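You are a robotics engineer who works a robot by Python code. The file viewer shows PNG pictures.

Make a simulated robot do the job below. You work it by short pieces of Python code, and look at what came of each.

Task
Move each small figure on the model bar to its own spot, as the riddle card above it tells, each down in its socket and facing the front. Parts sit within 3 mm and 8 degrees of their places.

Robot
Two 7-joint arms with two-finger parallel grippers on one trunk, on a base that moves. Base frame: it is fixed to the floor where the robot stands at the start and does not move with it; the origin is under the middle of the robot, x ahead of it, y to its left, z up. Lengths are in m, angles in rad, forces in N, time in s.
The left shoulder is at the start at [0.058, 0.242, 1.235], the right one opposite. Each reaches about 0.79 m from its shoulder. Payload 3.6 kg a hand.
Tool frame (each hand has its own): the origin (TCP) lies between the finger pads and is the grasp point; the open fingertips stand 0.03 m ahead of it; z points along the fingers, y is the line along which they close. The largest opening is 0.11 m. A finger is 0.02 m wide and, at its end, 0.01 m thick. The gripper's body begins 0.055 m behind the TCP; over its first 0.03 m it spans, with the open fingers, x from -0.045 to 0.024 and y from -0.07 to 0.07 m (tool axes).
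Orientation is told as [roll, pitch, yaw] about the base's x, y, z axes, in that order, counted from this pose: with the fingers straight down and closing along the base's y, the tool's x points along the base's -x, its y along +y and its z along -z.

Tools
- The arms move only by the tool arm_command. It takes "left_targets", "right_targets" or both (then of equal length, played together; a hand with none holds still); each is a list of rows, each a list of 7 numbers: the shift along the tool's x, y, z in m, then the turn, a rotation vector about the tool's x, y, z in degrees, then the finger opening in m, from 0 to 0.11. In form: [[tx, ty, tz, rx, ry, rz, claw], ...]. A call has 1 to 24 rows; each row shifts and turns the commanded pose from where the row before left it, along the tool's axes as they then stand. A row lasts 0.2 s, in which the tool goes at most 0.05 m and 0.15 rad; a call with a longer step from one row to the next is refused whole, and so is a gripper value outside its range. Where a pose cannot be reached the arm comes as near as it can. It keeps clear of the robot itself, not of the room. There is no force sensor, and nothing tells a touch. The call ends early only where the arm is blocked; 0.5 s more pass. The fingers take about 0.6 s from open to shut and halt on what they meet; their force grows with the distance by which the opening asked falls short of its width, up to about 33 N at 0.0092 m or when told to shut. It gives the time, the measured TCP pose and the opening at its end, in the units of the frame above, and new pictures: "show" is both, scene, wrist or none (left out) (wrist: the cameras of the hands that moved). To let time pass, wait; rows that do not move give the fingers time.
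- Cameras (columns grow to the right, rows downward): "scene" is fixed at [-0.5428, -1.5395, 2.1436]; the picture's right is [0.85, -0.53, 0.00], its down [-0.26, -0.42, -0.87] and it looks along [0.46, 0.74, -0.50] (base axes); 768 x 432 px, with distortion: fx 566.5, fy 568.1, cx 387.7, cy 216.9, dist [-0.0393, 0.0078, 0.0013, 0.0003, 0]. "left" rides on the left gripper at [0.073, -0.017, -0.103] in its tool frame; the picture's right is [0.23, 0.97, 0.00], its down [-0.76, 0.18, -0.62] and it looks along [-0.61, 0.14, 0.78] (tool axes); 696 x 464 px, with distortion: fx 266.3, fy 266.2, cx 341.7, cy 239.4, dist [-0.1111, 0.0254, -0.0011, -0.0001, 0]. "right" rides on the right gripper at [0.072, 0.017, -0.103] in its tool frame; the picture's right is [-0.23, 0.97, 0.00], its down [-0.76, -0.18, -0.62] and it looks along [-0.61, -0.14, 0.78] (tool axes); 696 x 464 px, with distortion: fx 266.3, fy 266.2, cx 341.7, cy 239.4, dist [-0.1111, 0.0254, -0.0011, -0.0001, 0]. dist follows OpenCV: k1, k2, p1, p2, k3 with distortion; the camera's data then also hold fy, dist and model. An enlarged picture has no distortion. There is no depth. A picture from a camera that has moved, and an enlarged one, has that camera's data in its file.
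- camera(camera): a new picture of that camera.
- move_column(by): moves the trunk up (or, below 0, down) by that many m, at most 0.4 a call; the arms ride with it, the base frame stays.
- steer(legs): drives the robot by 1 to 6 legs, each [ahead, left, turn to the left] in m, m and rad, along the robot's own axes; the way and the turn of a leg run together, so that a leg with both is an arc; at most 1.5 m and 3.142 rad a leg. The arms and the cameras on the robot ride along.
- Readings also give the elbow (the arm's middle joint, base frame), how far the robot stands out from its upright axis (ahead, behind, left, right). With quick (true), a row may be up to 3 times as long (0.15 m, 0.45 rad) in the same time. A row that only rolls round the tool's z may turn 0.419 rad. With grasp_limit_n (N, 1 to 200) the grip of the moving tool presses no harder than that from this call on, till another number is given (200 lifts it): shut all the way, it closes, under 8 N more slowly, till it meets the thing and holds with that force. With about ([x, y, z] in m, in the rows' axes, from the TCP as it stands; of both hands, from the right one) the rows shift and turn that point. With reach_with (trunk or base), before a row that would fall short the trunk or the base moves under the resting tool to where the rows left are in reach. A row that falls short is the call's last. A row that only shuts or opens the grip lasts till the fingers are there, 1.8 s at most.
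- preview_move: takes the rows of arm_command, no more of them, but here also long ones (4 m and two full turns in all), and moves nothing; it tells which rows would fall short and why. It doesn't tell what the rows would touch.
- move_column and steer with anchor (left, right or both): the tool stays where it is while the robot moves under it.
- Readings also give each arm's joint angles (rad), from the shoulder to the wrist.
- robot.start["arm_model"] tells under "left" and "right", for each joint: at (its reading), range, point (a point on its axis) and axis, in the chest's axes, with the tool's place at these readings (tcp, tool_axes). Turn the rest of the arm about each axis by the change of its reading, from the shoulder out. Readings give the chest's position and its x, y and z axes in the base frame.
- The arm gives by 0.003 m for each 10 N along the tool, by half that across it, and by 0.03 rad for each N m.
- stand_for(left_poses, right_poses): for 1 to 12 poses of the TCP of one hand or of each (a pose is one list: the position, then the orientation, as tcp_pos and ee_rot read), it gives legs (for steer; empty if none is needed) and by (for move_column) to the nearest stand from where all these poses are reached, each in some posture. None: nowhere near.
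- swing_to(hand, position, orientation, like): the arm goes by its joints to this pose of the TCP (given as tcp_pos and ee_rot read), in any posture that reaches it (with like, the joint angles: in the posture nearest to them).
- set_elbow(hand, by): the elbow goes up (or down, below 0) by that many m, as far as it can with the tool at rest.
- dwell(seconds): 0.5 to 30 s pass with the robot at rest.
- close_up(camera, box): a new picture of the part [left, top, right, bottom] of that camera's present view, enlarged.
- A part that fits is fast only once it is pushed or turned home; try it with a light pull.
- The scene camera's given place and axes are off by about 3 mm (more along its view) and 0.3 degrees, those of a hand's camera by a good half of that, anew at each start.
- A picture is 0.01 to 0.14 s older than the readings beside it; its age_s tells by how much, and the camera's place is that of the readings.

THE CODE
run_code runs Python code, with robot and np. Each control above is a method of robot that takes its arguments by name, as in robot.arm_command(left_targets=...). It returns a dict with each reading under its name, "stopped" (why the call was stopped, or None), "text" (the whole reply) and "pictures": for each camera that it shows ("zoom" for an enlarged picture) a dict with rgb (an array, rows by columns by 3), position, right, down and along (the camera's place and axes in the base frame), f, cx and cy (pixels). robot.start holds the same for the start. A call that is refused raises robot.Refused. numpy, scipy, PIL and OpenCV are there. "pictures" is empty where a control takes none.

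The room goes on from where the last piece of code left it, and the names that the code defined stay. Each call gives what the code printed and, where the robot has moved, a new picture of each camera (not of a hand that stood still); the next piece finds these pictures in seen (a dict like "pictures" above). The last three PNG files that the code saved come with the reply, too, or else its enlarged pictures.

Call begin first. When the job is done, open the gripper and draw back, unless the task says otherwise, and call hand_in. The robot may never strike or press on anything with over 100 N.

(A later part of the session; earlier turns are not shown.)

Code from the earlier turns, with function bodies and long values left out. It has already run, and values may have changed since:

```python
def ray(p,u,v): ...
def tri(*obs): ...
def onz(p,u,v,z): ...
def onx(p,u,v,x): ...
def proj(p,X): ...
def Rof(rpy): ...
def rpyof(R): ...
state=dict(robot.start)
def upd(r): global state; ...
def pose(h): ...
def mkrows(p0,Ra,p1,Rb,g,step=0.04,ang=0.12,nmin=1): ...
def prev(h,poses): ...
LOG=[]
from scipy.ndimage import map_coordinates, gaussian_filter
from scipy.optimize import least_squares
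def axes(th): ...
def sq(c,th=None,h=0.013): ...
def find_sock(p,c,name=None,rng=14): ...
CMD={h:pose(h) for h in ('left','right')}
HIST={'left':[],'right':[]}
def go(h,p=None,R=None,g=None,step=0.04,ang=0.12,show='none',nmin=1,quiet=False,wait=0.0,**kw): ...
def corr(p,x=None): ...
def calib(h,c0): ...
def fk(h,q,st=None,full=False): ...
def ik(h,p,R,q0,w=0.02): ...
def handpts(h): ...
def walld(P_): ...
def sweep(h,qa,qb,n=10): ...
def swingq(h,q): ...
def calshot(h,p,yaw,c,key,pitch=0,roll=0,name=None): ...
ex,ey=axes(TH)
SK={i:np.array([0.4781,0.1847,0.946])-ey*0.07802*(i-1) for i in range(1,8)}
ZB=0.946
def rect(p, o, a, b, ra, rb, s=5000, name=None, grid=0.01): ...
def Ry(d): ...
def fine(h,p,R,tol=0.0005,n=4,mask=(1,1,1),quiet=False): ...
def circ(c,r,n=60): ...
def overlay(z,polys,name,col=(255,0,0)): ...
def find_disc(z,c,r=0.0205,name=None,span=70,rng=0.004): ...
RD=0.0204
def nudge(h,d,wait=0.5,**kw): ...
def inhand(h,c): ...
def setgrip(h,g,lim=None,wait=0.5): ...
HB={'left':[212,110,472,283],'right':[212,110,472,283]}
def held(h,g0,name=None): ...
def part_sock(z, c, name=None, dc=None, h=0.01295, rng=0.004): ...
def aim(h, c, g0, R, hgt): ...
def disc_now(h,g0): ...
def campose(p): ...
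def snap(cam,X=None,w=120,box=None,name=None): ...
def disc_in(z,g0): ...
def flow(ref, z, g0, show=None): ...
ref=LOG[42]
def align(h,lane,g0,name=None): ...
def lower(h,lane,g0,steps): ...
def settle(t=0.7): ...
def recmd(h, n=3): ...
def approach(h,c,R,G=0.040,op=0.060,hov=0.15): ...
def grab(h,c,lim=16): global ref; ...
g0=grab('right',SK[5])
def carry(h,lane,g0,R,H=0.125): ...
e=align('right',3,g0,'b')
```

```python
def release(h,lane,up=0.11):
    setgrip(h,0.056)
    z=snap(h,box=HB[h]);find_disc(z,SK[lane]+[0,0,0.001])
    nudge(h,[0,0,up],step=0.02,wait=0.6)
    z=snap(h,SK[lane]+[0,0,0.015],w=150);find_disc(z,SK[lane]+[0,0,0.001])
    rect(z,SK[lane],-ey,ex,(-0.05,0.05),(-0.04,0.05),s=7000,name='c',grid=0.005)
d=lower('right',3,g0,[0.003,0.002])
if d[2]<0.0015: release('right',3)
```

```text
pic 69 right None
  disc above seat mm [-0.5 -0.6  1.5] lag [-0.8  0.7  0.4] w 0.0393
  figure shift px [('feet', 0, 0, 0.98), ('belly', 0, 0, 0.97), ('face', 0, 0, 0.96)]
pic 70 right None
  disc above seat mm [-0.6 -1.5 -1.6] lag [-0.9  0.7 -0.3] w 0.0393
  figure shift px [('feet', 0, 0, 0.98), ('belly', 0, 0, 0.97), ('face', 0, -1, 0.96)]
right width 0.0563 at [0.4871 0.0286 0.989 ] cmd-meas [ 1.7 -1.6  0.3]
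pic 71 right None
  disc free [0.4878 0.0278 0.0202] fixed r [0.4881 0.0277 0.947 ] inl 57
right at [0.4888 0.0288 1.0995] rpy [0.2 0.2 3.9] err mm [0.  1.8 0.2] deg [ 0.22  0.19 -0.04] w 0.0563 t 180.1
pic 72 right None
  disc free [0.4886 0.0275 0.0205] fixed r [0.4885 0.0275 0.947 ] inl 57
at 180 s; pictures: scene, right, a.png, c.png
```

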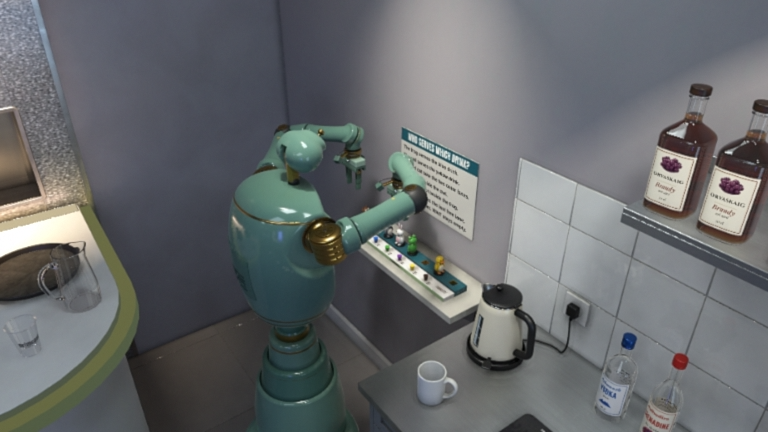

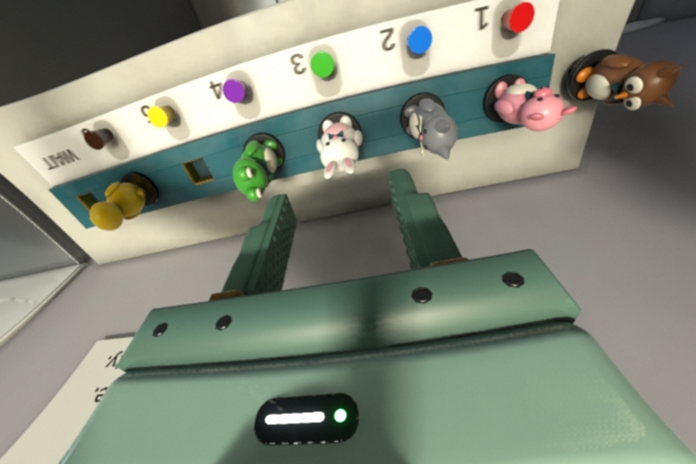

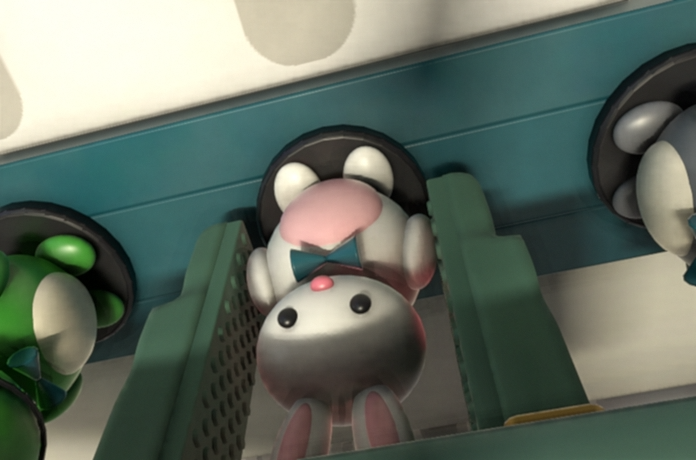

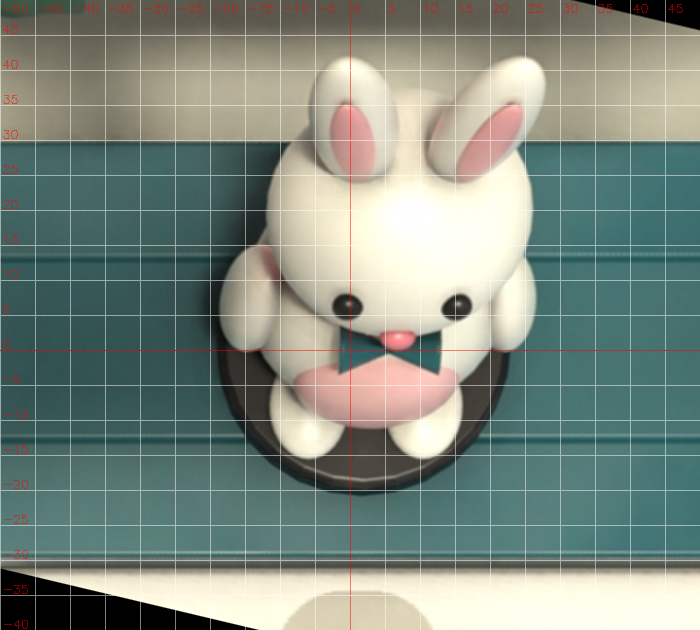

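```python
go('right',[0.46,-0.05,1.14],Ry(0))
go('right',[0.44,-0.33,1.16],Ry(0))
HIST['left']=[]
prev('left',[([0.46,0.12,1.14],Ry(-90)),(SK[4]+[0,0,0.15],Ry(-90)),(SK[4]+[0,0,0.04],Ry(-90))])
go('left',[0.45,0.2,1.14],Ry(-45),wait=0.5)
go('left',[0.46,0.10,1.14],Ry(-90),wait=0.5)
go('left',SK[4]+[-0.01,0,0.17],Ry(-90),wait=0.5)
recmd('left')
print(state['text'])
```

```text
right at [ 0.4586 -0.0507  1.1411] rpy [0.2 0.1 3.9] err mm [-1.4 -0.7  1.1] deg [ 0.22  0.07 -0.04] w 0.0563 t 181.2
right at [ 0.4402 -0.3317  1.1625] rpy [0.3 0.2 3.9] err mm [ 0.2 -1.7  2.5] deg [ 0.27  0.25 -0.04] w 0.0563 t 183.2
every row is in reach
left at [0.4503 0.2003 1.1413] rpy [ -0.1   0.  -41.1] err mm [0.3 0.3 1.3] deg [-0.04  0.04 -0.02] w 0.0564 t 185.7
left at [0.458  0.0994 1.1403] rpy [ -0.2   0.2 -86.3] err mm [-2.  -0.6  0.3] deg [ 0.16  0.18 -0.23] w 0.0564 t 188.1
left at [ 0.4827 -0.0488  1.117 ] rpy [ -0.1   0.1 -86.3] err mm [-1.5  0.   1. ] deg [ 0.05  0.06 -0.28] w 0.0564 t 189.8
recmd left [-1.0609 -0.0977  0.8667] [ 0.0567  0.0939 -0.1777]
clock: 189.8
left_tcp_pos: [0.4827, -0.0488, 1.117]
left_ee_rot: [-0.001, 0.001, -1.507]
left_width: 0.0564
left_joint angles: [1.717, -0.002, -1.375, 1.264, 2.334, -2.211, 0.545]
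left_elbow: [0.3676, 0.2089, 1.2499]
right_tcp_pos: [0.44, -0.3314, 1.1624]
right_ee_rot: [0.003, 0.004, 0.068]
right_width: 0.0563
right_joint angles: [2.075, 1.089, -1.691, 1.838, 2.576, -2.175, 1.452]
right_elbow: [0.2179, -0.5072, 1.2975]
trunk travel left (down, up): [-0.35, 0.413]
robot x, y, heading: [-0.0013, -0.0006, -0.005]
stands out: [0.541, 0.27, 0.298, 0.573]
chest position: [0.0388, -0.0002, 1.2348]
chest axes: [[0.9942, -0.0001, -0.1079], [0.0001, 1.0, 0.0], [0.1079, 0.0, 0.9942]]
at 190 s; pictures: scene, right, left
```

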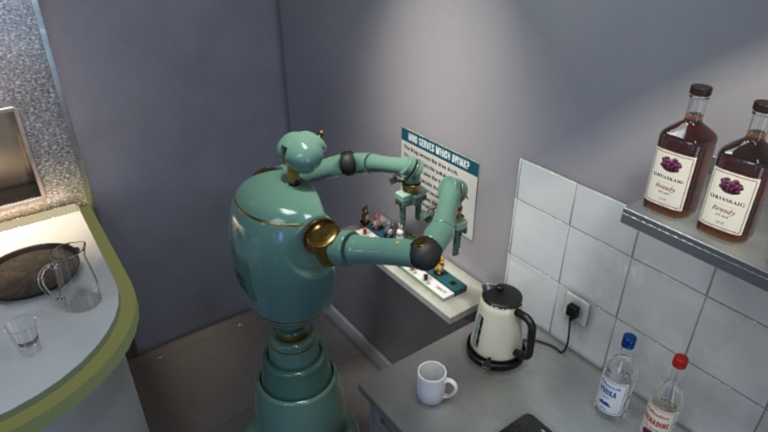

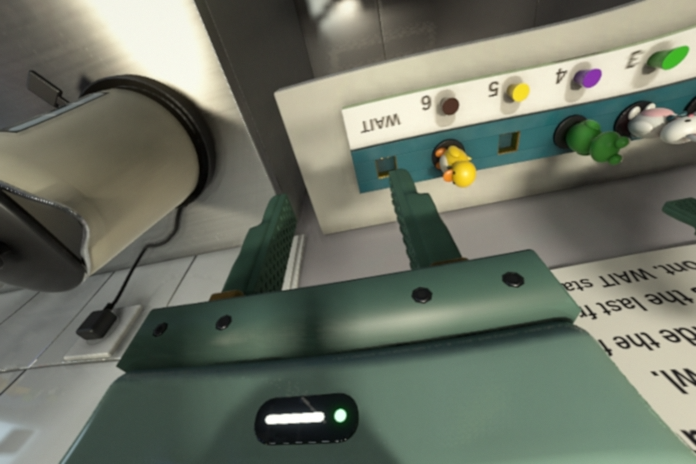

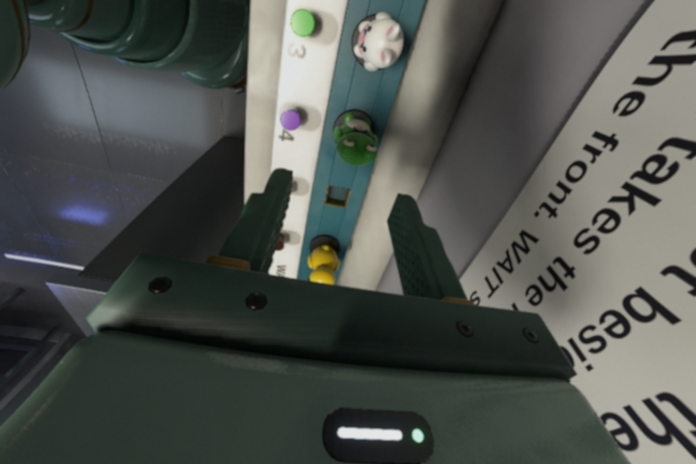

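```python
e=approach('left',SK[4],Ry(-90),G=0.041,op=0.057)
zr=snap('right',SK[4]+[0,0,0.05],w=200,name='b')
```

```text
left at [ 0.4932 -0.0476  1.0938] rpy [ -0.2   0.1 -86.3] err mm [-1.   1.2 -2.2] deg [ 0.05  0.18 -0.28] w 0.0564 t 190.4
left at [ 0.4934 -0.0514  1.0436] rpy [ -0.1   0.1 -86.3] err mm [-0.8 -2.6  1.6] deg [ 0.05  0.06 -0.28] w 0.0564 t 192.0
pic 73 left None
  disc free [ 0.4952 -0.0486  0.0204] fixed r [ 0.4952 -0.0486  0.947 ] inl 49
  disc - tcp [  1.4   2.3 -95.1]
left at [ 0.497  -0.0483  0.9878] rpy [ -0.1   0.1 -86.3] err mm [ 1.8 -1.1  0.8] deg [ 0.05  0.06 -0.28] w 0.0564 t 194.1
pic 74 left None
  disc free [ 0.4926 -0.0479  0.0201] fixed r [ 0.4929 -0.0482  0.947 ] inl 18
  disc - tcp [ -2.4  -0.7 -41.3]
pic 75 right b
at 194 s; pictures: scene, left, a.png, b.png
```

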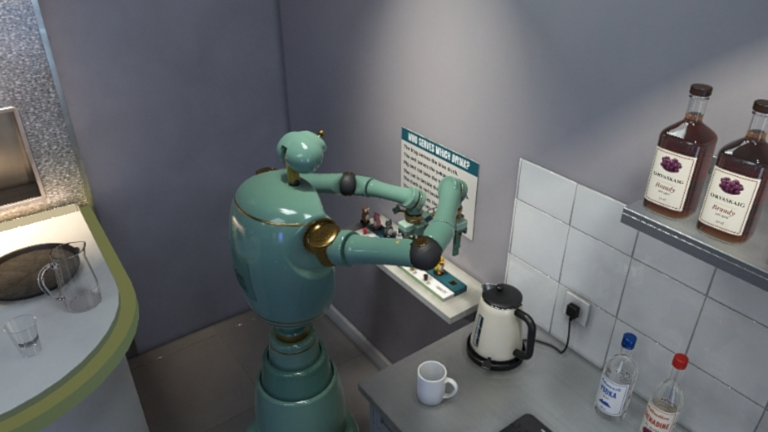

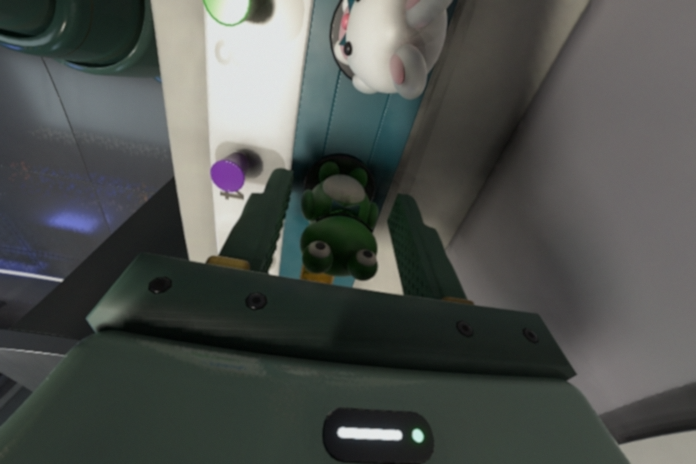

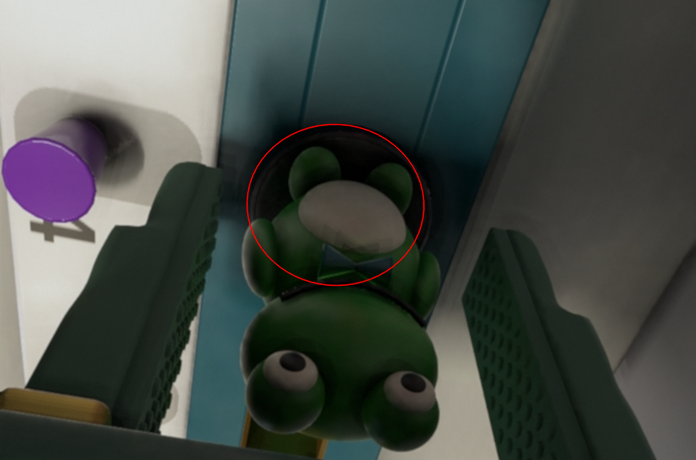

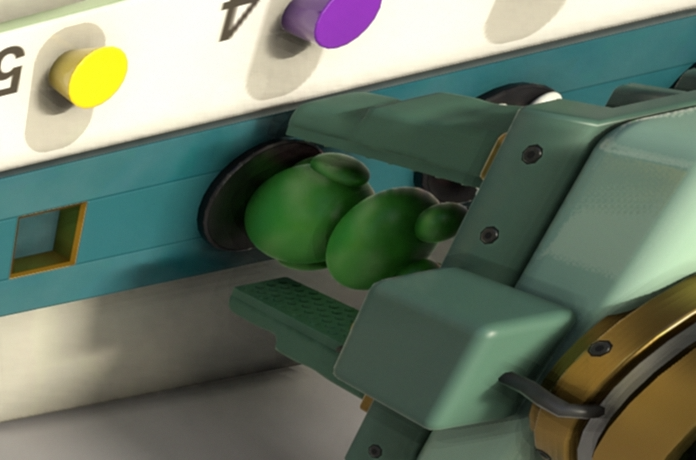

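```python
nudge('left',[-0.0012,0,0])
gF=grab('left',SK[4]);refF=ref
```

```text
left at [ 0.4937 -0.0467  0.9878] rpy [ -0.1   0.1 -86.3] err mm [-0.3  0.5  0.8] deg [ 0.05  0.06 -0.28] w 0.0564 t 195.1
left width 0.048 at [ 0.4932 -0.0468  0.988 ] cmd-meas [ 0.8 -0.4 -1. ]
left width 0.0393 at [ 0.494 -0.047  0.988] cmd-meas [-0.  -0.2 -1. ]
pic 76 left None
  disc free [ 0.4961 -0.0491  0.0203] fixed r [ 0.4962 -0.0493  0.947 ] inl 52
  g0 mm [-4.03  1.08 40.57]
pic 77 left None
  figure shift px [('feet', 0, 0, 1.0), ('belly', 0, 0, 0.98), ('face', 0, 0, 0.99)]
left at [ 0.4946 -0.0469  1.0162] rpy [  0.1  -0.2 -86. ] err mm [ 0.6  0.3 -0.8] deg [-0.16 -0.13  0.06] w 0.0393 t 200.9
pic 78 left None
  figure shift px [('feet', 0, 0, 0.99), ('belly', 0, -1, 0.91), ('face', 1, 0, 0.97)]
at 201 s; pictures: scene, left, a.png, b.png
```

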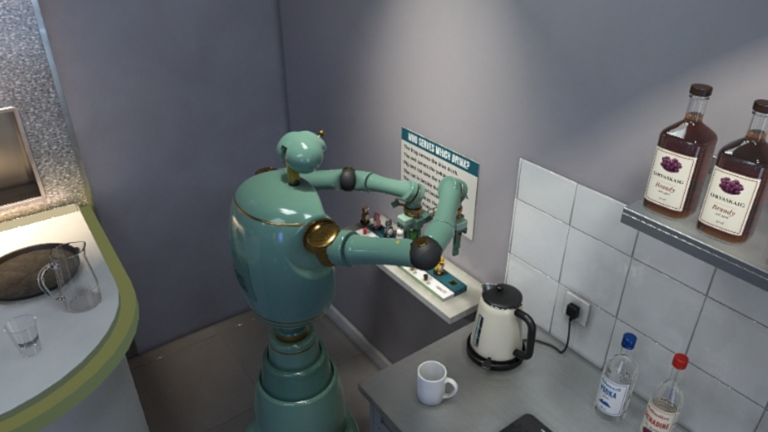

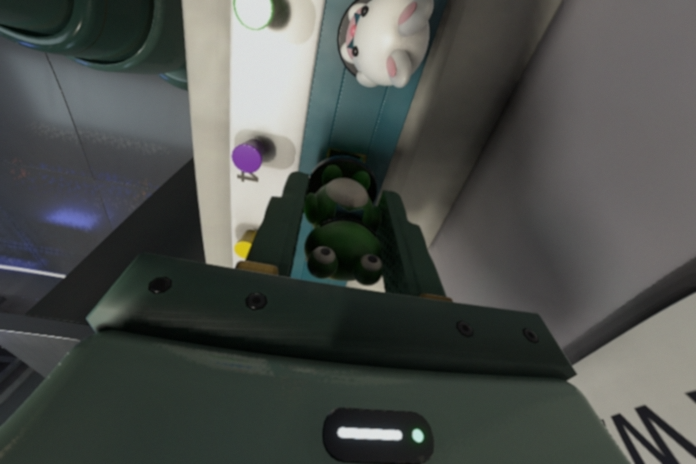

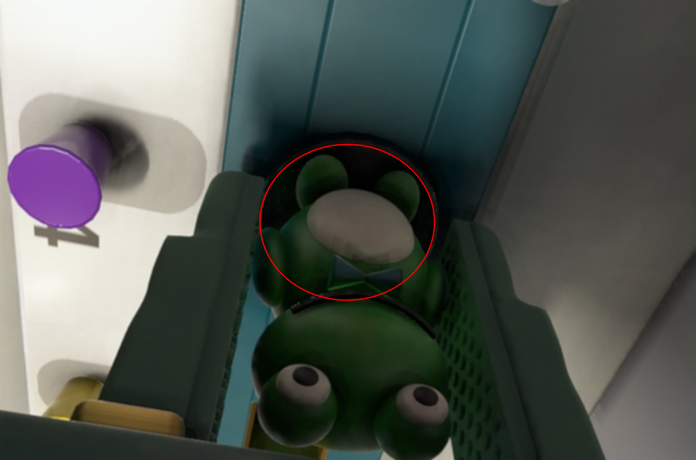

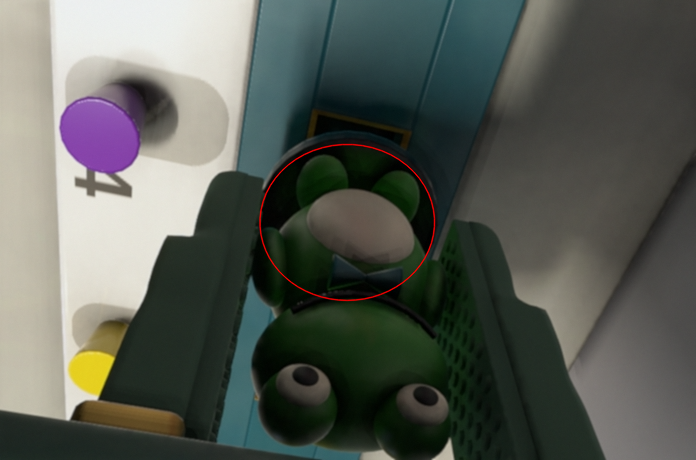

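```python
pc=CMD['left'][0]
go('left',[pc[0],pc[1],ZB+0.18],Ry(-90),step=0.025)
go('left',[0.45,0.12,ZB+0.19],Ry(-45),step=0.03,ang=0.1)
go('left',[0.44,0.20,ZB+0.19],Ry(0),step=0.03,ang=0.1,wait=0.5)
go('left',[0.42,0.33,ZB+0.19],Ry(0),step=0.03,wait=0.5)
z=snap('left',box=HB['left']);flow(refF,z,np.array([-0.001,0.0003,0.0405]))
overlay(z,[circ(disc_in(z,np.array([-0.0009,0.0003,0.0405])),RD)],'a')
prev('right',[([0.47,-0.27,1.14],Ry(90)),(SK[6]+[0,0,0.15],Ry(90)),(SK[6]+[0,0,0.04],Ry(90))])
go('right',[0.47,-0.25,1.14],Ry(90),wait=0.5)
```

```text
left at [ 0.4912 -0.0452  1.1256] rpy [  0.1  -0.2 -86. ] err mm [-2.8  2.  -0.4] deg [-0.17 -0.07  0.06] w 0.0393 t 202.5
left at [0.4494 0.1203 1.1362] rpy [  0.   -0.2 -41.3] err mm [-0.6  0.3  0.2] deg [-0.11 -0.13 -0.25] w 0.0393 t 204.5
left at [0.4375 0.1987 1.1364] rpy [-0.2 -0.1  4. ] err mm [-2.5 -1.3  0.4] deg [-0.17 -0.07  0.07] w 0.0393 t 207.1
left at [0.42   0.3299 1.1369] rpy [-0.2 -0.1  4. ] err mm [ 0.  -0.1  0.9] deg [-0.17 -0.07  0.07] w 0.0393 t 209.0
pic 79 left None
  figure shift px [('feet', -4, 4, 0.76), ('belly', -6, 4, 0.86), ('face', -6, 2, 0.71)]
every row is in reach
right at [ 0.472  -0.2485  1.1409] rpy [ 0.2  0.  94.1] err mm [2.  1.5 0.9] deg [-0.02  0.23  0.2 ] w 0.0563 t 212.6
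at 213 s; pictures: scene, right, left, a.png
```

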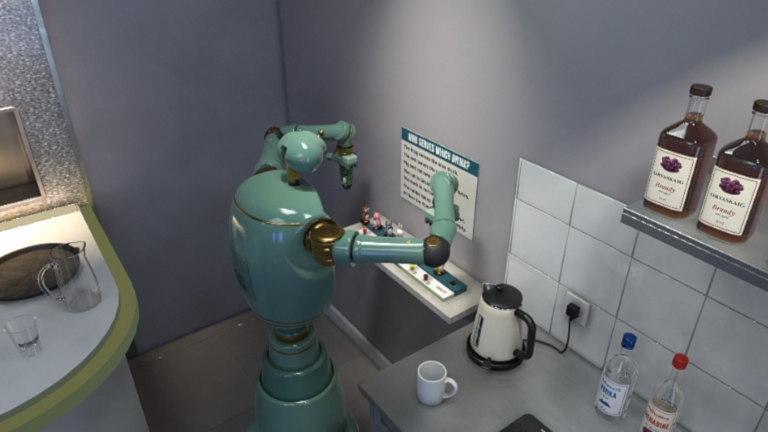

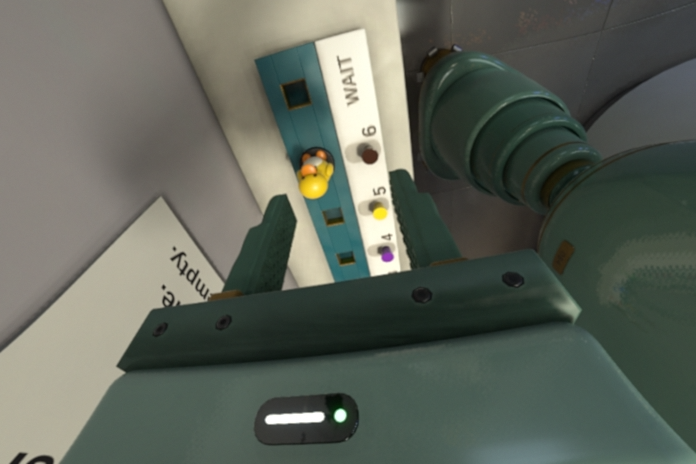

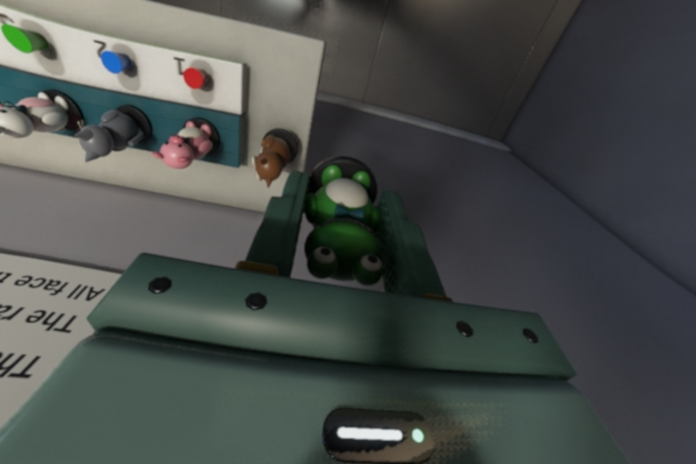

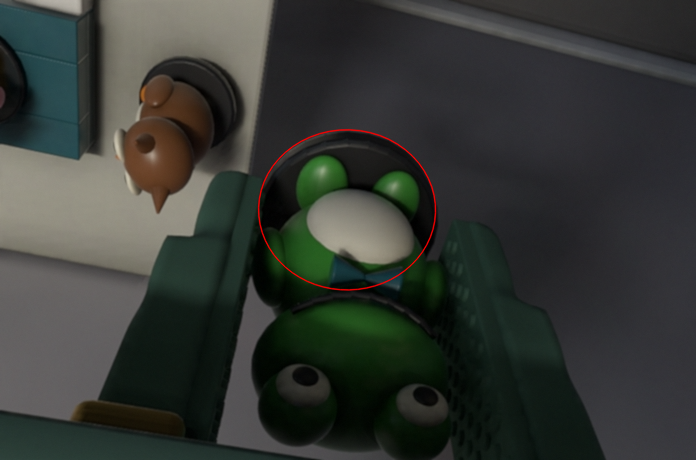

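```python
gF=np.array([-0.0009,0.0003,0.0405]);refF=LOG[79]
e=approach('right',SK[6],Ry(90),G=0.041,op=0.057)
print(state['stands out'])
```

```text
right at [ 0.5049 -0.2019  1.0954] rpy [ 0.4 -0.1 94.1] err mm [-0.   2.6 -0.6] deg [0.03 0.4  0.2 ] w 0.0563 t 213.6
right at [ 0.5055 -0.2024  1.043 ] rpy [ 0.4 -0.1 94.1] err mm [0.6 2.1 1. ] deg [0.03 0.4  0.14] w 0.0563 t 215.1
pic 80 right None
  disc free [ 0.5058 -0.2051  0.0202] fixed r [ 0.5059 -0.2049  0.947 ] inl 47
  disc - tcp [  0.9  -2.7 -95.7]
right at [ 0.505  -0.2043  0.9884] rpy [ 0.4 -0.1 94. ] err mm [-0.6  2.1  1.4] deg [0.03 0.4  0.03] w 0.0563 t 217.2
pic 81 right None
  disc free [ 0.5056 -0.2039  0.0203] fixed r [ 0.5056 -0.2038  0.947 ] inl 57
  disc - tcp [  0.6   1.5 -40.9]
[0.563, 0.27, 0.585, 0.489]
at 217 s; pictures: scene, right, a.png
```

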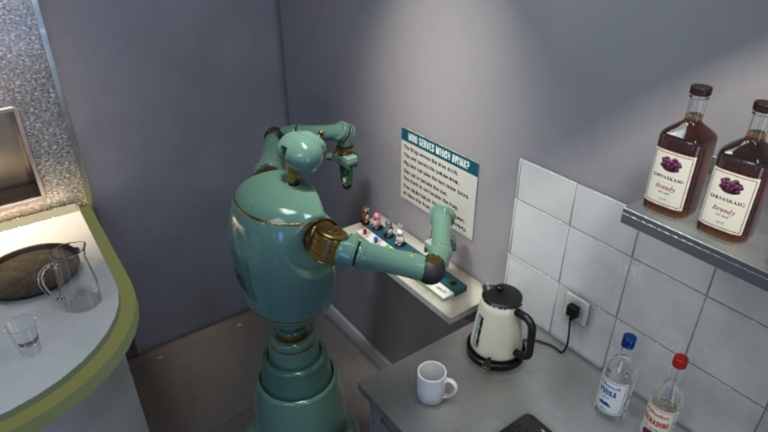

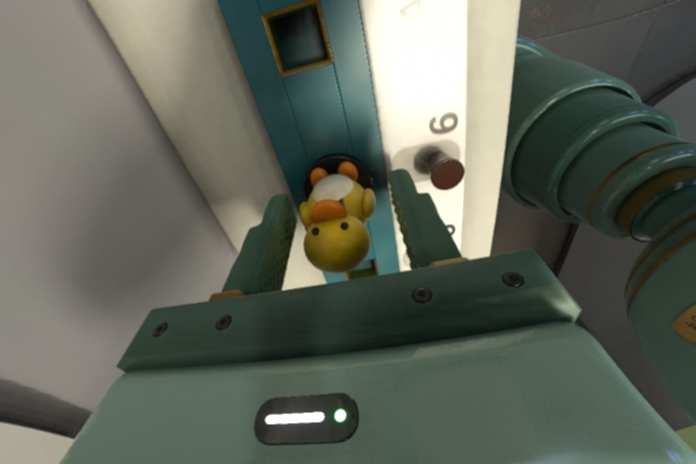

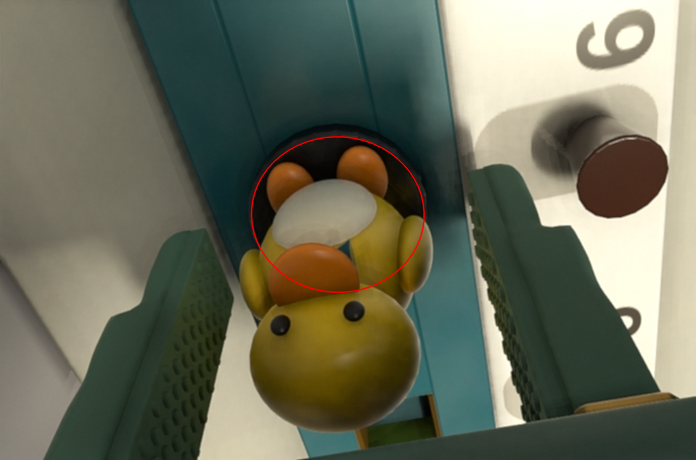

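```python
def find_disc(z,c,r=0.0204,name=None,span=65,rng=0.0045):
    p=corr(z);f=z['rgb'].astype(float);im=gaussian_filter(np.sqrt(f[...,1]*0.5+f[...,2]*0.5+2)-np.sqrt(f[...,0]+2)*0.8,0.8)
    c=np.array(c,float);d=p['position']-c;a0=np.arctan2(d[1],d[0])
    for it in range(2):
        pts=[]
        for a in a0+np.radians(np.linspace(-span,span,57)):
            u=np.array([np.cos(a),np.sin(a),0]);rs=np.arange(r-rng,r+rng,0.00005)
            uv=proj(p,c+rs[:,None]*u);v=map_coordinates(im,[uv[:,1],uv[:,0]],order=1)
            g=np.gradient(gaussian_filter(v,3));k=np.argmax(g)
            pts.append((c+rs[k]*u)[:2])
        pts=np.array(pts)
        s2=least_squares(lambda x:(np.linalg.norm(pts-x[:2],axis=1)-RD)*1000,[c[0],c[1]],loss='cauchy',f_scale=0.15,x_scale=0.001)
        c=np.r_[s2.x,c[2]];rng=0.002
    print('  disc',c,'inl',int((np.abs(s2.fun)<0.3).sum()))
    if name: overlay(z,[circ(c,RD)],name)
    return c
for i,l in((42,3),(58,5),(76,4),(81,6)):
    d=find_disc(LOG[i],SK[l]+[0,0,0.001],name='c');print(i,(LOG[i]['R'].T@(d-LOG[i]['tcp'])*1000).round(2))
nudge('right',[0.001,-0.0005,-0.001])
g0=grab('right',SK[6])
```

```text
disc [0.4898 0.0304 0.947 ] inl 46
42 [-1.39  0.57 39.83]
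  disc [ 0.5011 -0.1273  0.947 ] inl 52
58 [-1.06  0.58 43.58]
  disc [ 0.4957 -0.0477  0.947 ] inl 30
76 [-2.45  0.69 40.56]
  disc [ 0.5042 -0.2041  0.947 ] inl 22
81 [-1.16  0.53 40.9 ]
right at [ 0.508  -0.2065  0.9866] rpy [ 0.4 -0.1 94.1] err mm [1.4 0.4 0.6] deg [0.03 0.4  0.14] w 0.0563 t 218.2
right width 0.0483 at [ 0.5071 -0.2054  0.9864] cmd-meas [-0.5 -1.5 -0.4]
right width 0.0393 at [ 0.5061 -0.2055  0.9866] cmd-meas [ 0.5 -1.4 -0.6]
pic 82 right None
  disc [ 0.5058 -0.2046  0.947 ] inl 47
  g0 mm [-0.68  1.09 40.17]
pic 83 right None
  figure shift px [('feet', 0, -1, 0.99), ('belly', 0, 0, 0.99), ('face', 0, 2, 0.99)]
right at [ 0.5051 -0.2057  1.0148] rpy [ 0.1  0.1 94. ] err mm [-1.5  1.2 -1.2] deg [-0.12  0.05  0.08] w 0.0393 t 224.0
pic 84 right None
  figure shift px [('feet', 0, -1, 0.97), ('belly', 0, -1, 0.97), ('face', 0, 2, 0.98)]
at 224 s; pictures: scene, right, c.png, a.png, b.png
```

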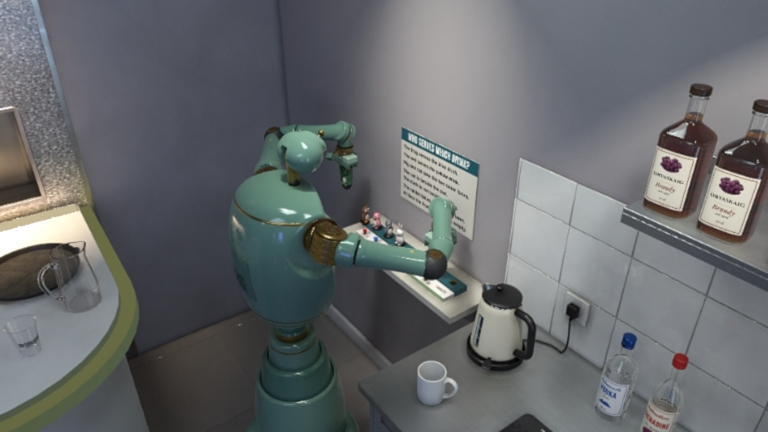

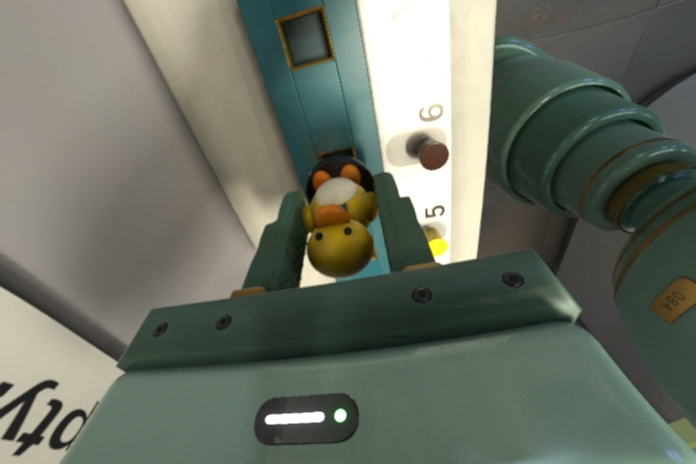

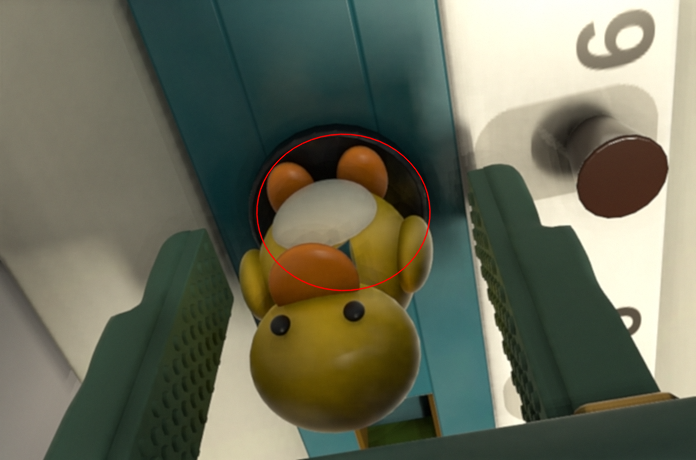

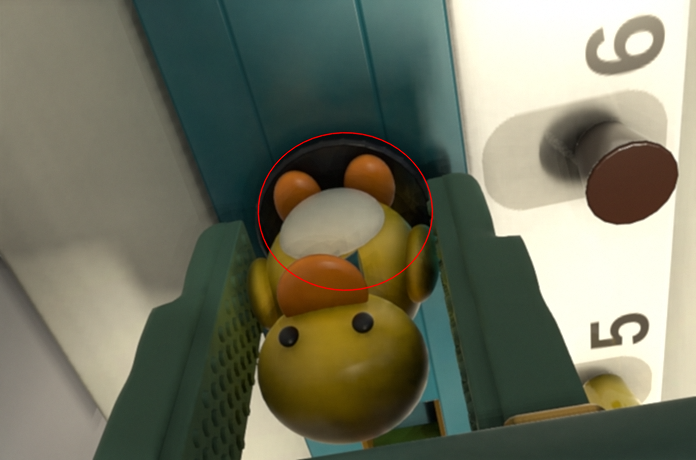

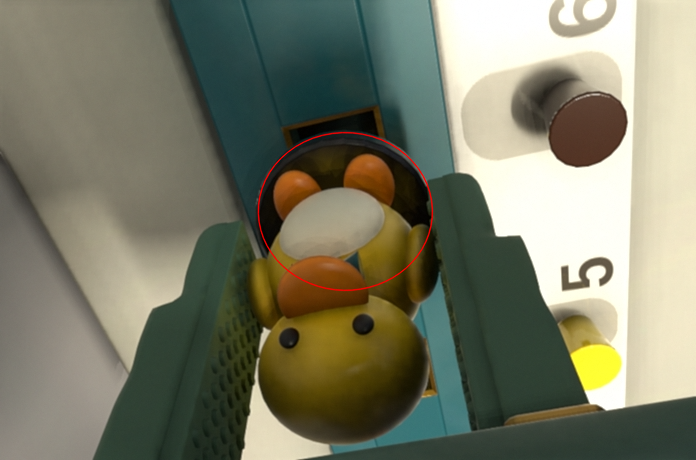

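```python
def turn_away(h,R,H=0.175,back=0.04,dy=0.0):
    pc,Rc=CMD[h]
    go(h,[pc[0],pc[1],ZB+H],Rc,step=0.025)
    go(h,CMD[h][0]-ex*back,Rc,step=0.025)
    go(h,CMD[h][0]+ey*dy,R,step=0.03,ang=0.1)
turn_away('right',Ry(0),dy=0.08)
e=carry('right',4,g0,Ry(0),H=0.125)
```

```text
right at [ 0.5043 -0.2069  1.1227] rpy [ 0.1  0.1 94. ] err mm [-2.3 -0.   1.7] deg [-0.12  0.05  0.08] w 0.0393 t 225.4
right at [ 0.4672 -0.2087  1.1218] rpy [ 0.1  0.1 94. ] err mm [0.5 0.9 0.8] deg [-0.12  0.05  0.08] w 0.0393 t 226.2
right at [ 0.4597 -0.1295  1.1214] rpy [0.1 0.1 3.9] err mm [-1.5  0.3  0.4] deg [ 0.05  0.06 -0.04] w 0.0393 t 229.7
right at [ 0.4607 -0.1293  1.1122] rpy [0.1 0.  4.1] err mm [-0.5  0.5  0. ] deg [0.06 0.   0.13] w 0.0393 t 230.3
right at [ 0.4932 -0.0491  1.1107] rpy [0.1 0.  4.1] err mm [-0.4  0.8 -1.5] deg [0.06 0.   0.13] w 0.0393 t 232.1
pic 85 right None
  edges {'f': (np.float64(0.5), 47), 'b': (np.float64(-0.35), 47), 'l': (np.float64(0.45), 47), 'r': (np.float64(-0.45), 47)}
  socket [ 0.4937 -0.0484  0.946 ] shift [-0.45  0.42  0.  ] 
  socket - disc [   1.3   -1.2 -123.6]
right at [ 0.4926 -0.0485  1.026 ] rpy [0.1 0.  4.1] err mm [-1.   1.4 -1.2] deg [0.06 0.   0.13] w 0.0393 t 234.5
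pic 86 right None
  edges {'f': (np.float64(-0.5), 47), 'l': (np.float64(-0.3), 19), 'r': (np.float64(-0.05), 11)}
  socket [ 0.4947 -0.0489  0.946 ] shift [ 0.51 -0.09  0.  ] 
  socket - disc mm [  0.61  -0.93 -39.81]
  figure shift px [('feet', -1, 1, 0.9), ('belly', -1, -1, 0.61), ('face', 0, 2, 0.37)]
right at [ 0.4939 -0.049   1.0174] rpy [0.1 0.  4.1] err mm [-0.3  1.9 -1. ] deg [0.06 0.   0.13] w 0.0393 t 236.0
pic 87 right None
  edges {'f': (np.float64(-0.15), 47), 'l': (np.float64(0.05), 12), 'r': (np.float64(-0.35), 5)}
  socket [ 0.4943 -0.0486  0.946 ] shift [0.14 0.21 0.  ] 
  socket - disc mm [  0.15  -0.15 -30.69]
  figure shift px [('feet', -1, 1, 0.9), ('belly', -1, -1, 0.62), ('face', 0, 2, 0.37)]
at 236 s; pictures: scene, right, a.png, b.png
```

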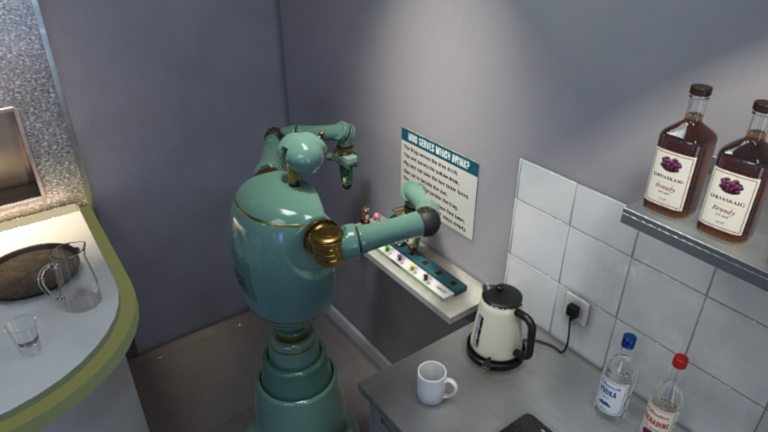

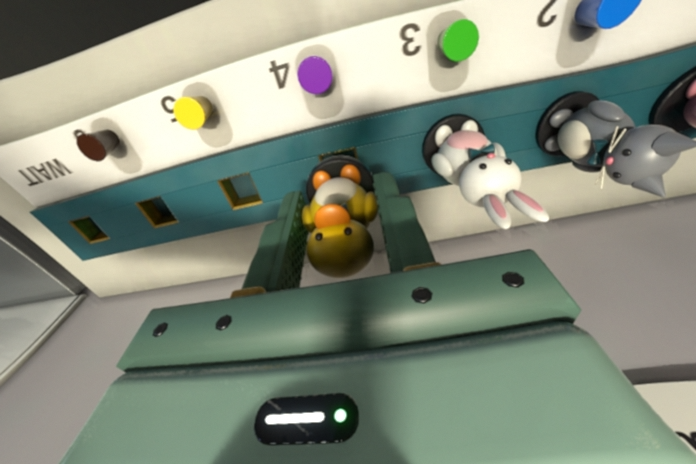

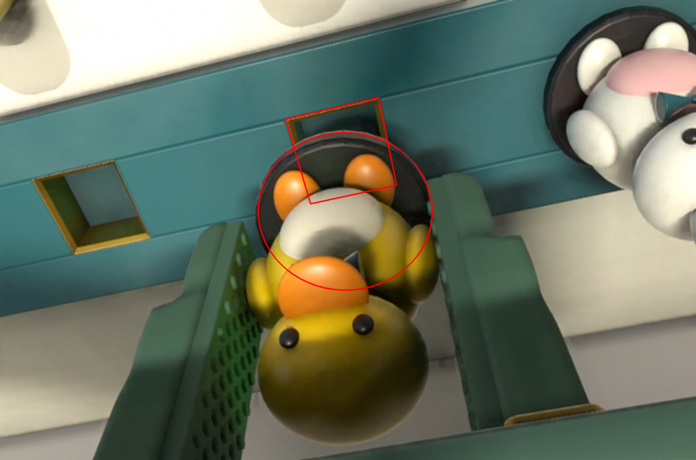

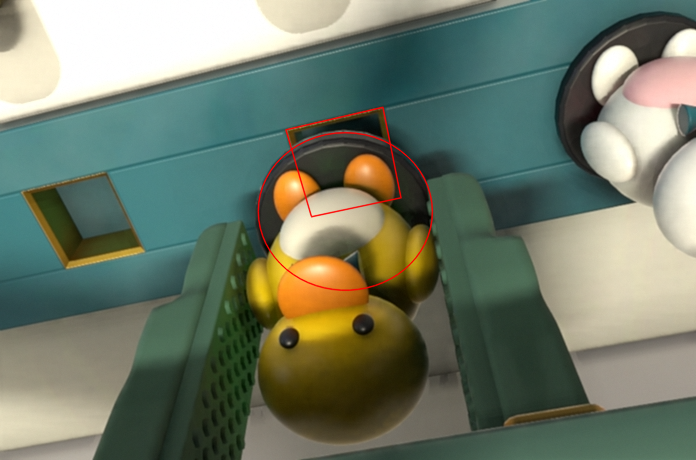

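```python
ref=LOG[87]
nudge('right',[0.0002,0.0003,-0.008],step=0.004)
d=lower('right',4,g0,[0.005,0.005,0.005,0.004])
```

```text
right at [ 0.4927 -0.0494  1.0106] rpy [0.1 0.  4.1] err mm [-1.7  1.2  0.2] deg [0.06 0.   0.13] w 0.0393 t 237.3
pic 88 right None
  disc above seat mm [-0.7 -0.3 18.5] lag [-1.2  0.3  0.4] w 0.0393
  figure shift px [('feet', 0, 0, 1.0), ('belly', 0, 0, 1.0), ('face', 0, 0, 1.0)]
pic 89 right None
  disc above seat mm [ 0.   1.2 13.9] lag [-1.   2.   1.3] w 0.0393
  figure shift px [('feet', 0, 0, 1.0), ('belly', 0, 0, 1.0), ('face', 0, 0, 1.0)]
pic 90 right None
  disc above seat mm [0.3 0.6 8. ] lag [-0.   1.3  0.1] w 0.0393
  figure shift px [('feet', 0, 0, 1.0), ('belly', 0, 0, 0.99), ('face', 0, 0, 1.0)]
pic 91 right None
  disc above seat mm [1.3 0.9 3.8] lag [ 0.5  1.7 -0.1] w 0.0393
  figure shift px [('feet', 0, 0, 1.0), ('belly', 0, 0, 0.99), ('face', 0, 0, 1.0)]
at 242 s; pictures: scene, right, a.png
```

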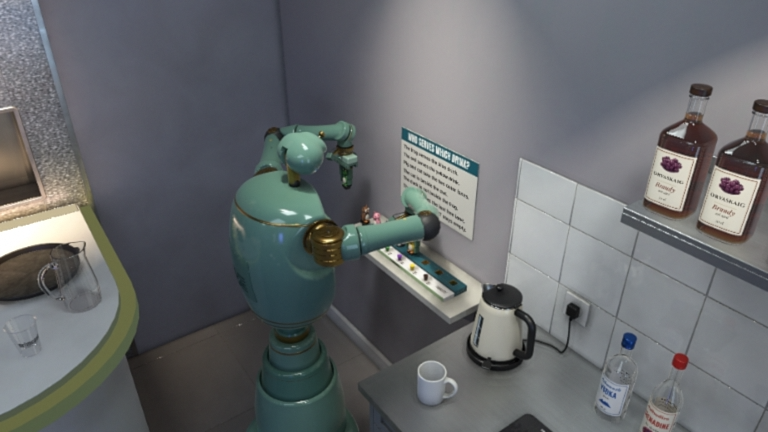

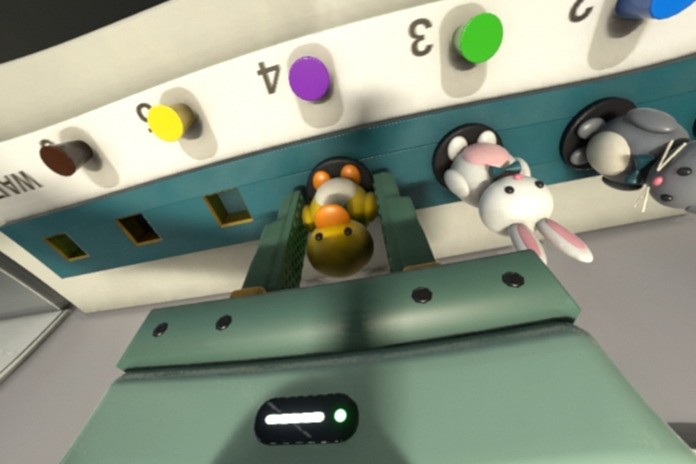

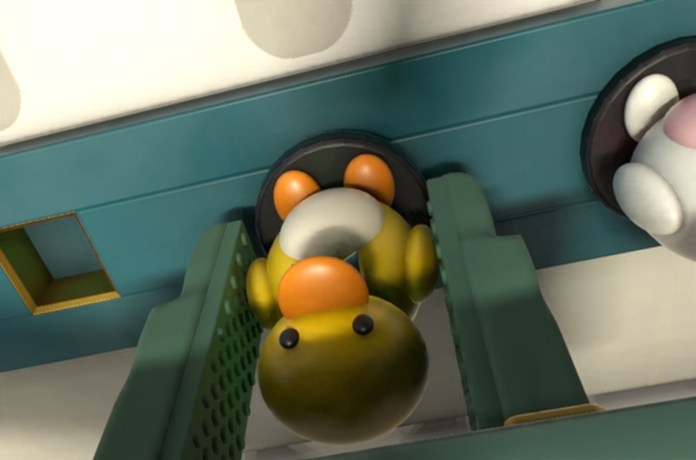

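```python
d=lower('right',4,g0,[0.003,0.0022])
if d[2]<0.0015: release('right',4,up=0.125)
prev('right',[([0.45,-0.03,1.125],Ry(90)),(SK[2]+[0,0,0.17],Ry(90)),(SK[2]+[0,0,0.04],Ry(90))])
```

```text
pic 92 right None
  disc above seat mm [0.5 2.5 1.2] lag [-0.5  2.5  0.4] w 0.0393
  figure shift px [('feet', 0, 0, 0.99), ('belly', 0, 0, 0.99), ('face', 0, 0, 0.99)]
pic 93 right None
  disc above seat mm [ 0.3  0.8 -0.5] lag [-0.9  1.1  0.2] w 0.0393
  figure shift px [('feet', 0, 0, 0.99), ('belly', 0, 0, 0.99), ('face', 0, -1, 0.99)]
right width 0.0561 at [ 0.4928 -0.0496  0.986 ] cmd-meas [ 1.6 -1.   0.2]
pic 94 right None
  disc [ 0.4942 -0.0485  0.947 ] inl 37
right at [ 0.4933 -0.0489  1.1091] rpy [0. 0. 4.] err mm [-1.1  1.7 -2.1] deg [0.   0.   0.01] w 0.0561 t 248.5
pic 95 right None
  disc [ 0.4946 -0.0486  0.947 ] inl 16
every row is in reach
at 249 s; pictures: scene, right, a.png, c.png
```

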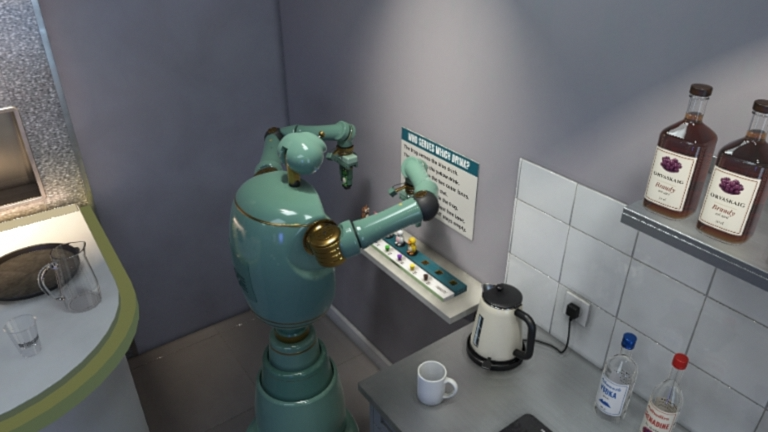

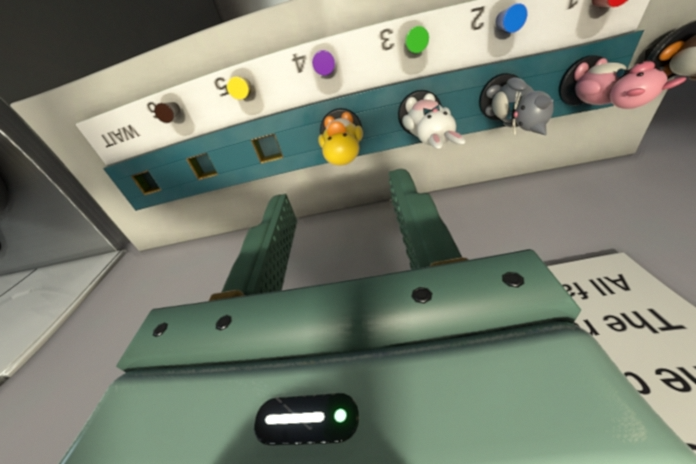

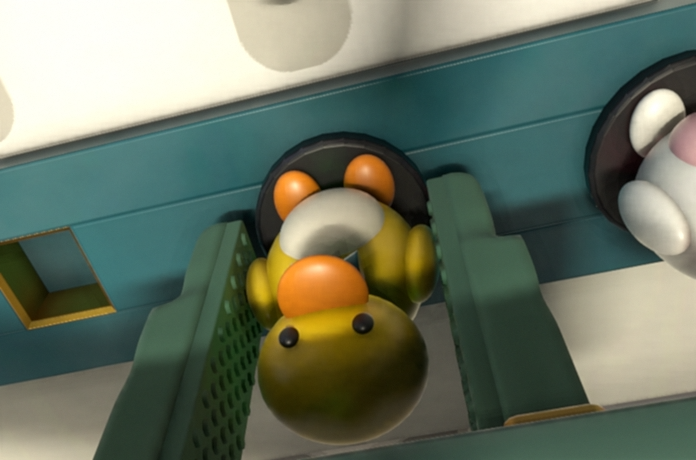

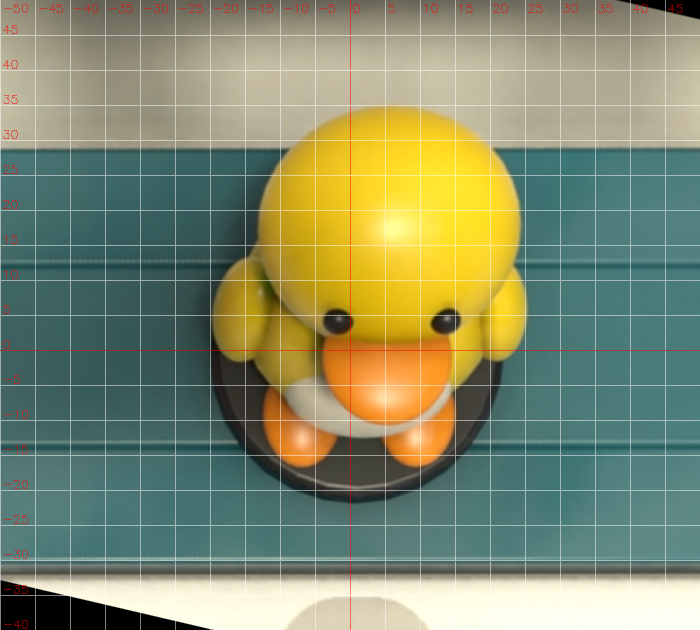

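```python
from scipy.signal import find_peaks
def find_disc(z,c,r=0.0204,name=None,span=65,rng=0.0045):
    p=corr(z);f=z['rgb'].astype(float);im=gaussian_filter(f[...,1]*0.6+f[...,2]*0.4,0.8)
    c=np.array(c,float);d=p['position']-c;a0=np.arctan2(d[1],d[0])
    for it in range(2):
        pts=[]
        for a in a0+np.radians(np.linspace(-span,span,57)):
            u=np.array([np.cos(a),np.sin(a),0]);rs=np.arange(r-rng,r+rng,0.00005)
            uv=proj(p,c+rs[:,None]*u);v=np.log(map_coordinates(im,[uv[:,1],uv[:,0]],order=1)+8)
            g=np.gradient(gaussian_filter(v,3));pk,_=find_peaks(g,height=0.45*g.max())
            k=pk[-1] if len(pk) else np.argmax(g)
            pts.append((c+rs[k]*u)[:2])
        pts=np.array(pts)
        s2=least_squares(lambda x:(np.linalg.norm(pts-x[:2],axis=1)-RD)*1000,[c[0],c[1]],loss='cauchy',f_scale=0.15,x_scale=0.001)
        c=np.r_[s2.x,c[2]];rng=0.002
    print('  disc',c,'inl',int((np.abs(s2.fun)<0.3).sum()))
    if name: overlay(z,[circ(c,RD)],name)
    return c
for i,l in((42,3),(58,5),(76,4),(81,6),(82,6)):
    d=find_disc(LOG[i],SK[l]+[0,0,0.001]);print(i,(LOG[i]['R'].T@(d-LOG[i]['tcp'])*1000).round(2))
go('right',[0.45,-0.04,1.125],Ry(0))
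go('right',[0.45,0.03,1.125],Ry(90))
go('right',SK[2]+[0,0,0.17],Ry(90),wait=0.5)
e=approach('right',SK[2],Ry(90),G=0.041,op=0.057)
zl=snap('left',SK[2]+[0,0,0.05],w=220,name='b')
```

```text
disc [0.4888 0.0301 0.947 ] inl 53
42 [-0.35  0.26 39.83]
  disc [ 0.5001 -0.1271  0.947 ] inl 54
58 [-0.13  0.9  43.58]
  disc [ 0.4957 -0.0466  0.947 ] inl 27
76 [-1.31  0.79 40.56]
  disc [ 0.5051 -0.2066  0.947 ] inl 49
81 [ 1.34 -0.17 40.89]
  disc [ 0.5059 -0.2048  0.947 ] inl 48
82 [-0.53  0.98 40.17]
right at [ 0.449  -0.0392  1.1261] rpy [ 0.  -0.1  4. ] err mm [-1.   0.8  1.1] deg [ 0.   -0.06  0.01] w 0.0561 t 249.4
right at [0.4481 0.0297 1.1263] rpy [ 0.2  0.  94.4] err mm [-1.9 -0.3  1.3] deg [-0.01  0.17  0.48] w 0.0561 t 252.7
right at [0.485  0.1083 1.1144] rpy [ 0.2 -0.1 94.3] err mm [ 1.5  1.4 -1.6] deg [0.1  0.24 0.31] w 0.0561 t 254.2
right at [0.4832 0.1091 1.0926] rpy [ 0.2  0.  94.3] err mm [-0.3  2.2 -3.4] deg [-0.02  0.23  0.31] w 0.0561 t 254.7
right at [0.4819 0.1074 1.04  ] rpy [ 0.2 -0.1 94.3] err mm [-1.6  0.5 -2. ] deg [0.1  0.24 0.31] w 0.0561 t 256.4
pic 96 right None
  disc [0.483  0.1059 0.947 ] inl 56
  disc - tcp [  0.7  -1.9 -92.6]
right at [0.4829 0.1061 0.9872] rpy [ 0.2 -0.1 94.1] err mm [-1.1  0.6  0.2] deg [0.1  0.24 0.2 ] w 0.0561 t 258.5
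pic 97 right None
  disc [0.4839 0.1056 0.947 ] inl 52
  disc - tcp [  0.7  -0.9 -39.6]
pic 98 left b
at 258 s; pictures: scene, right, a.png, b.png
```

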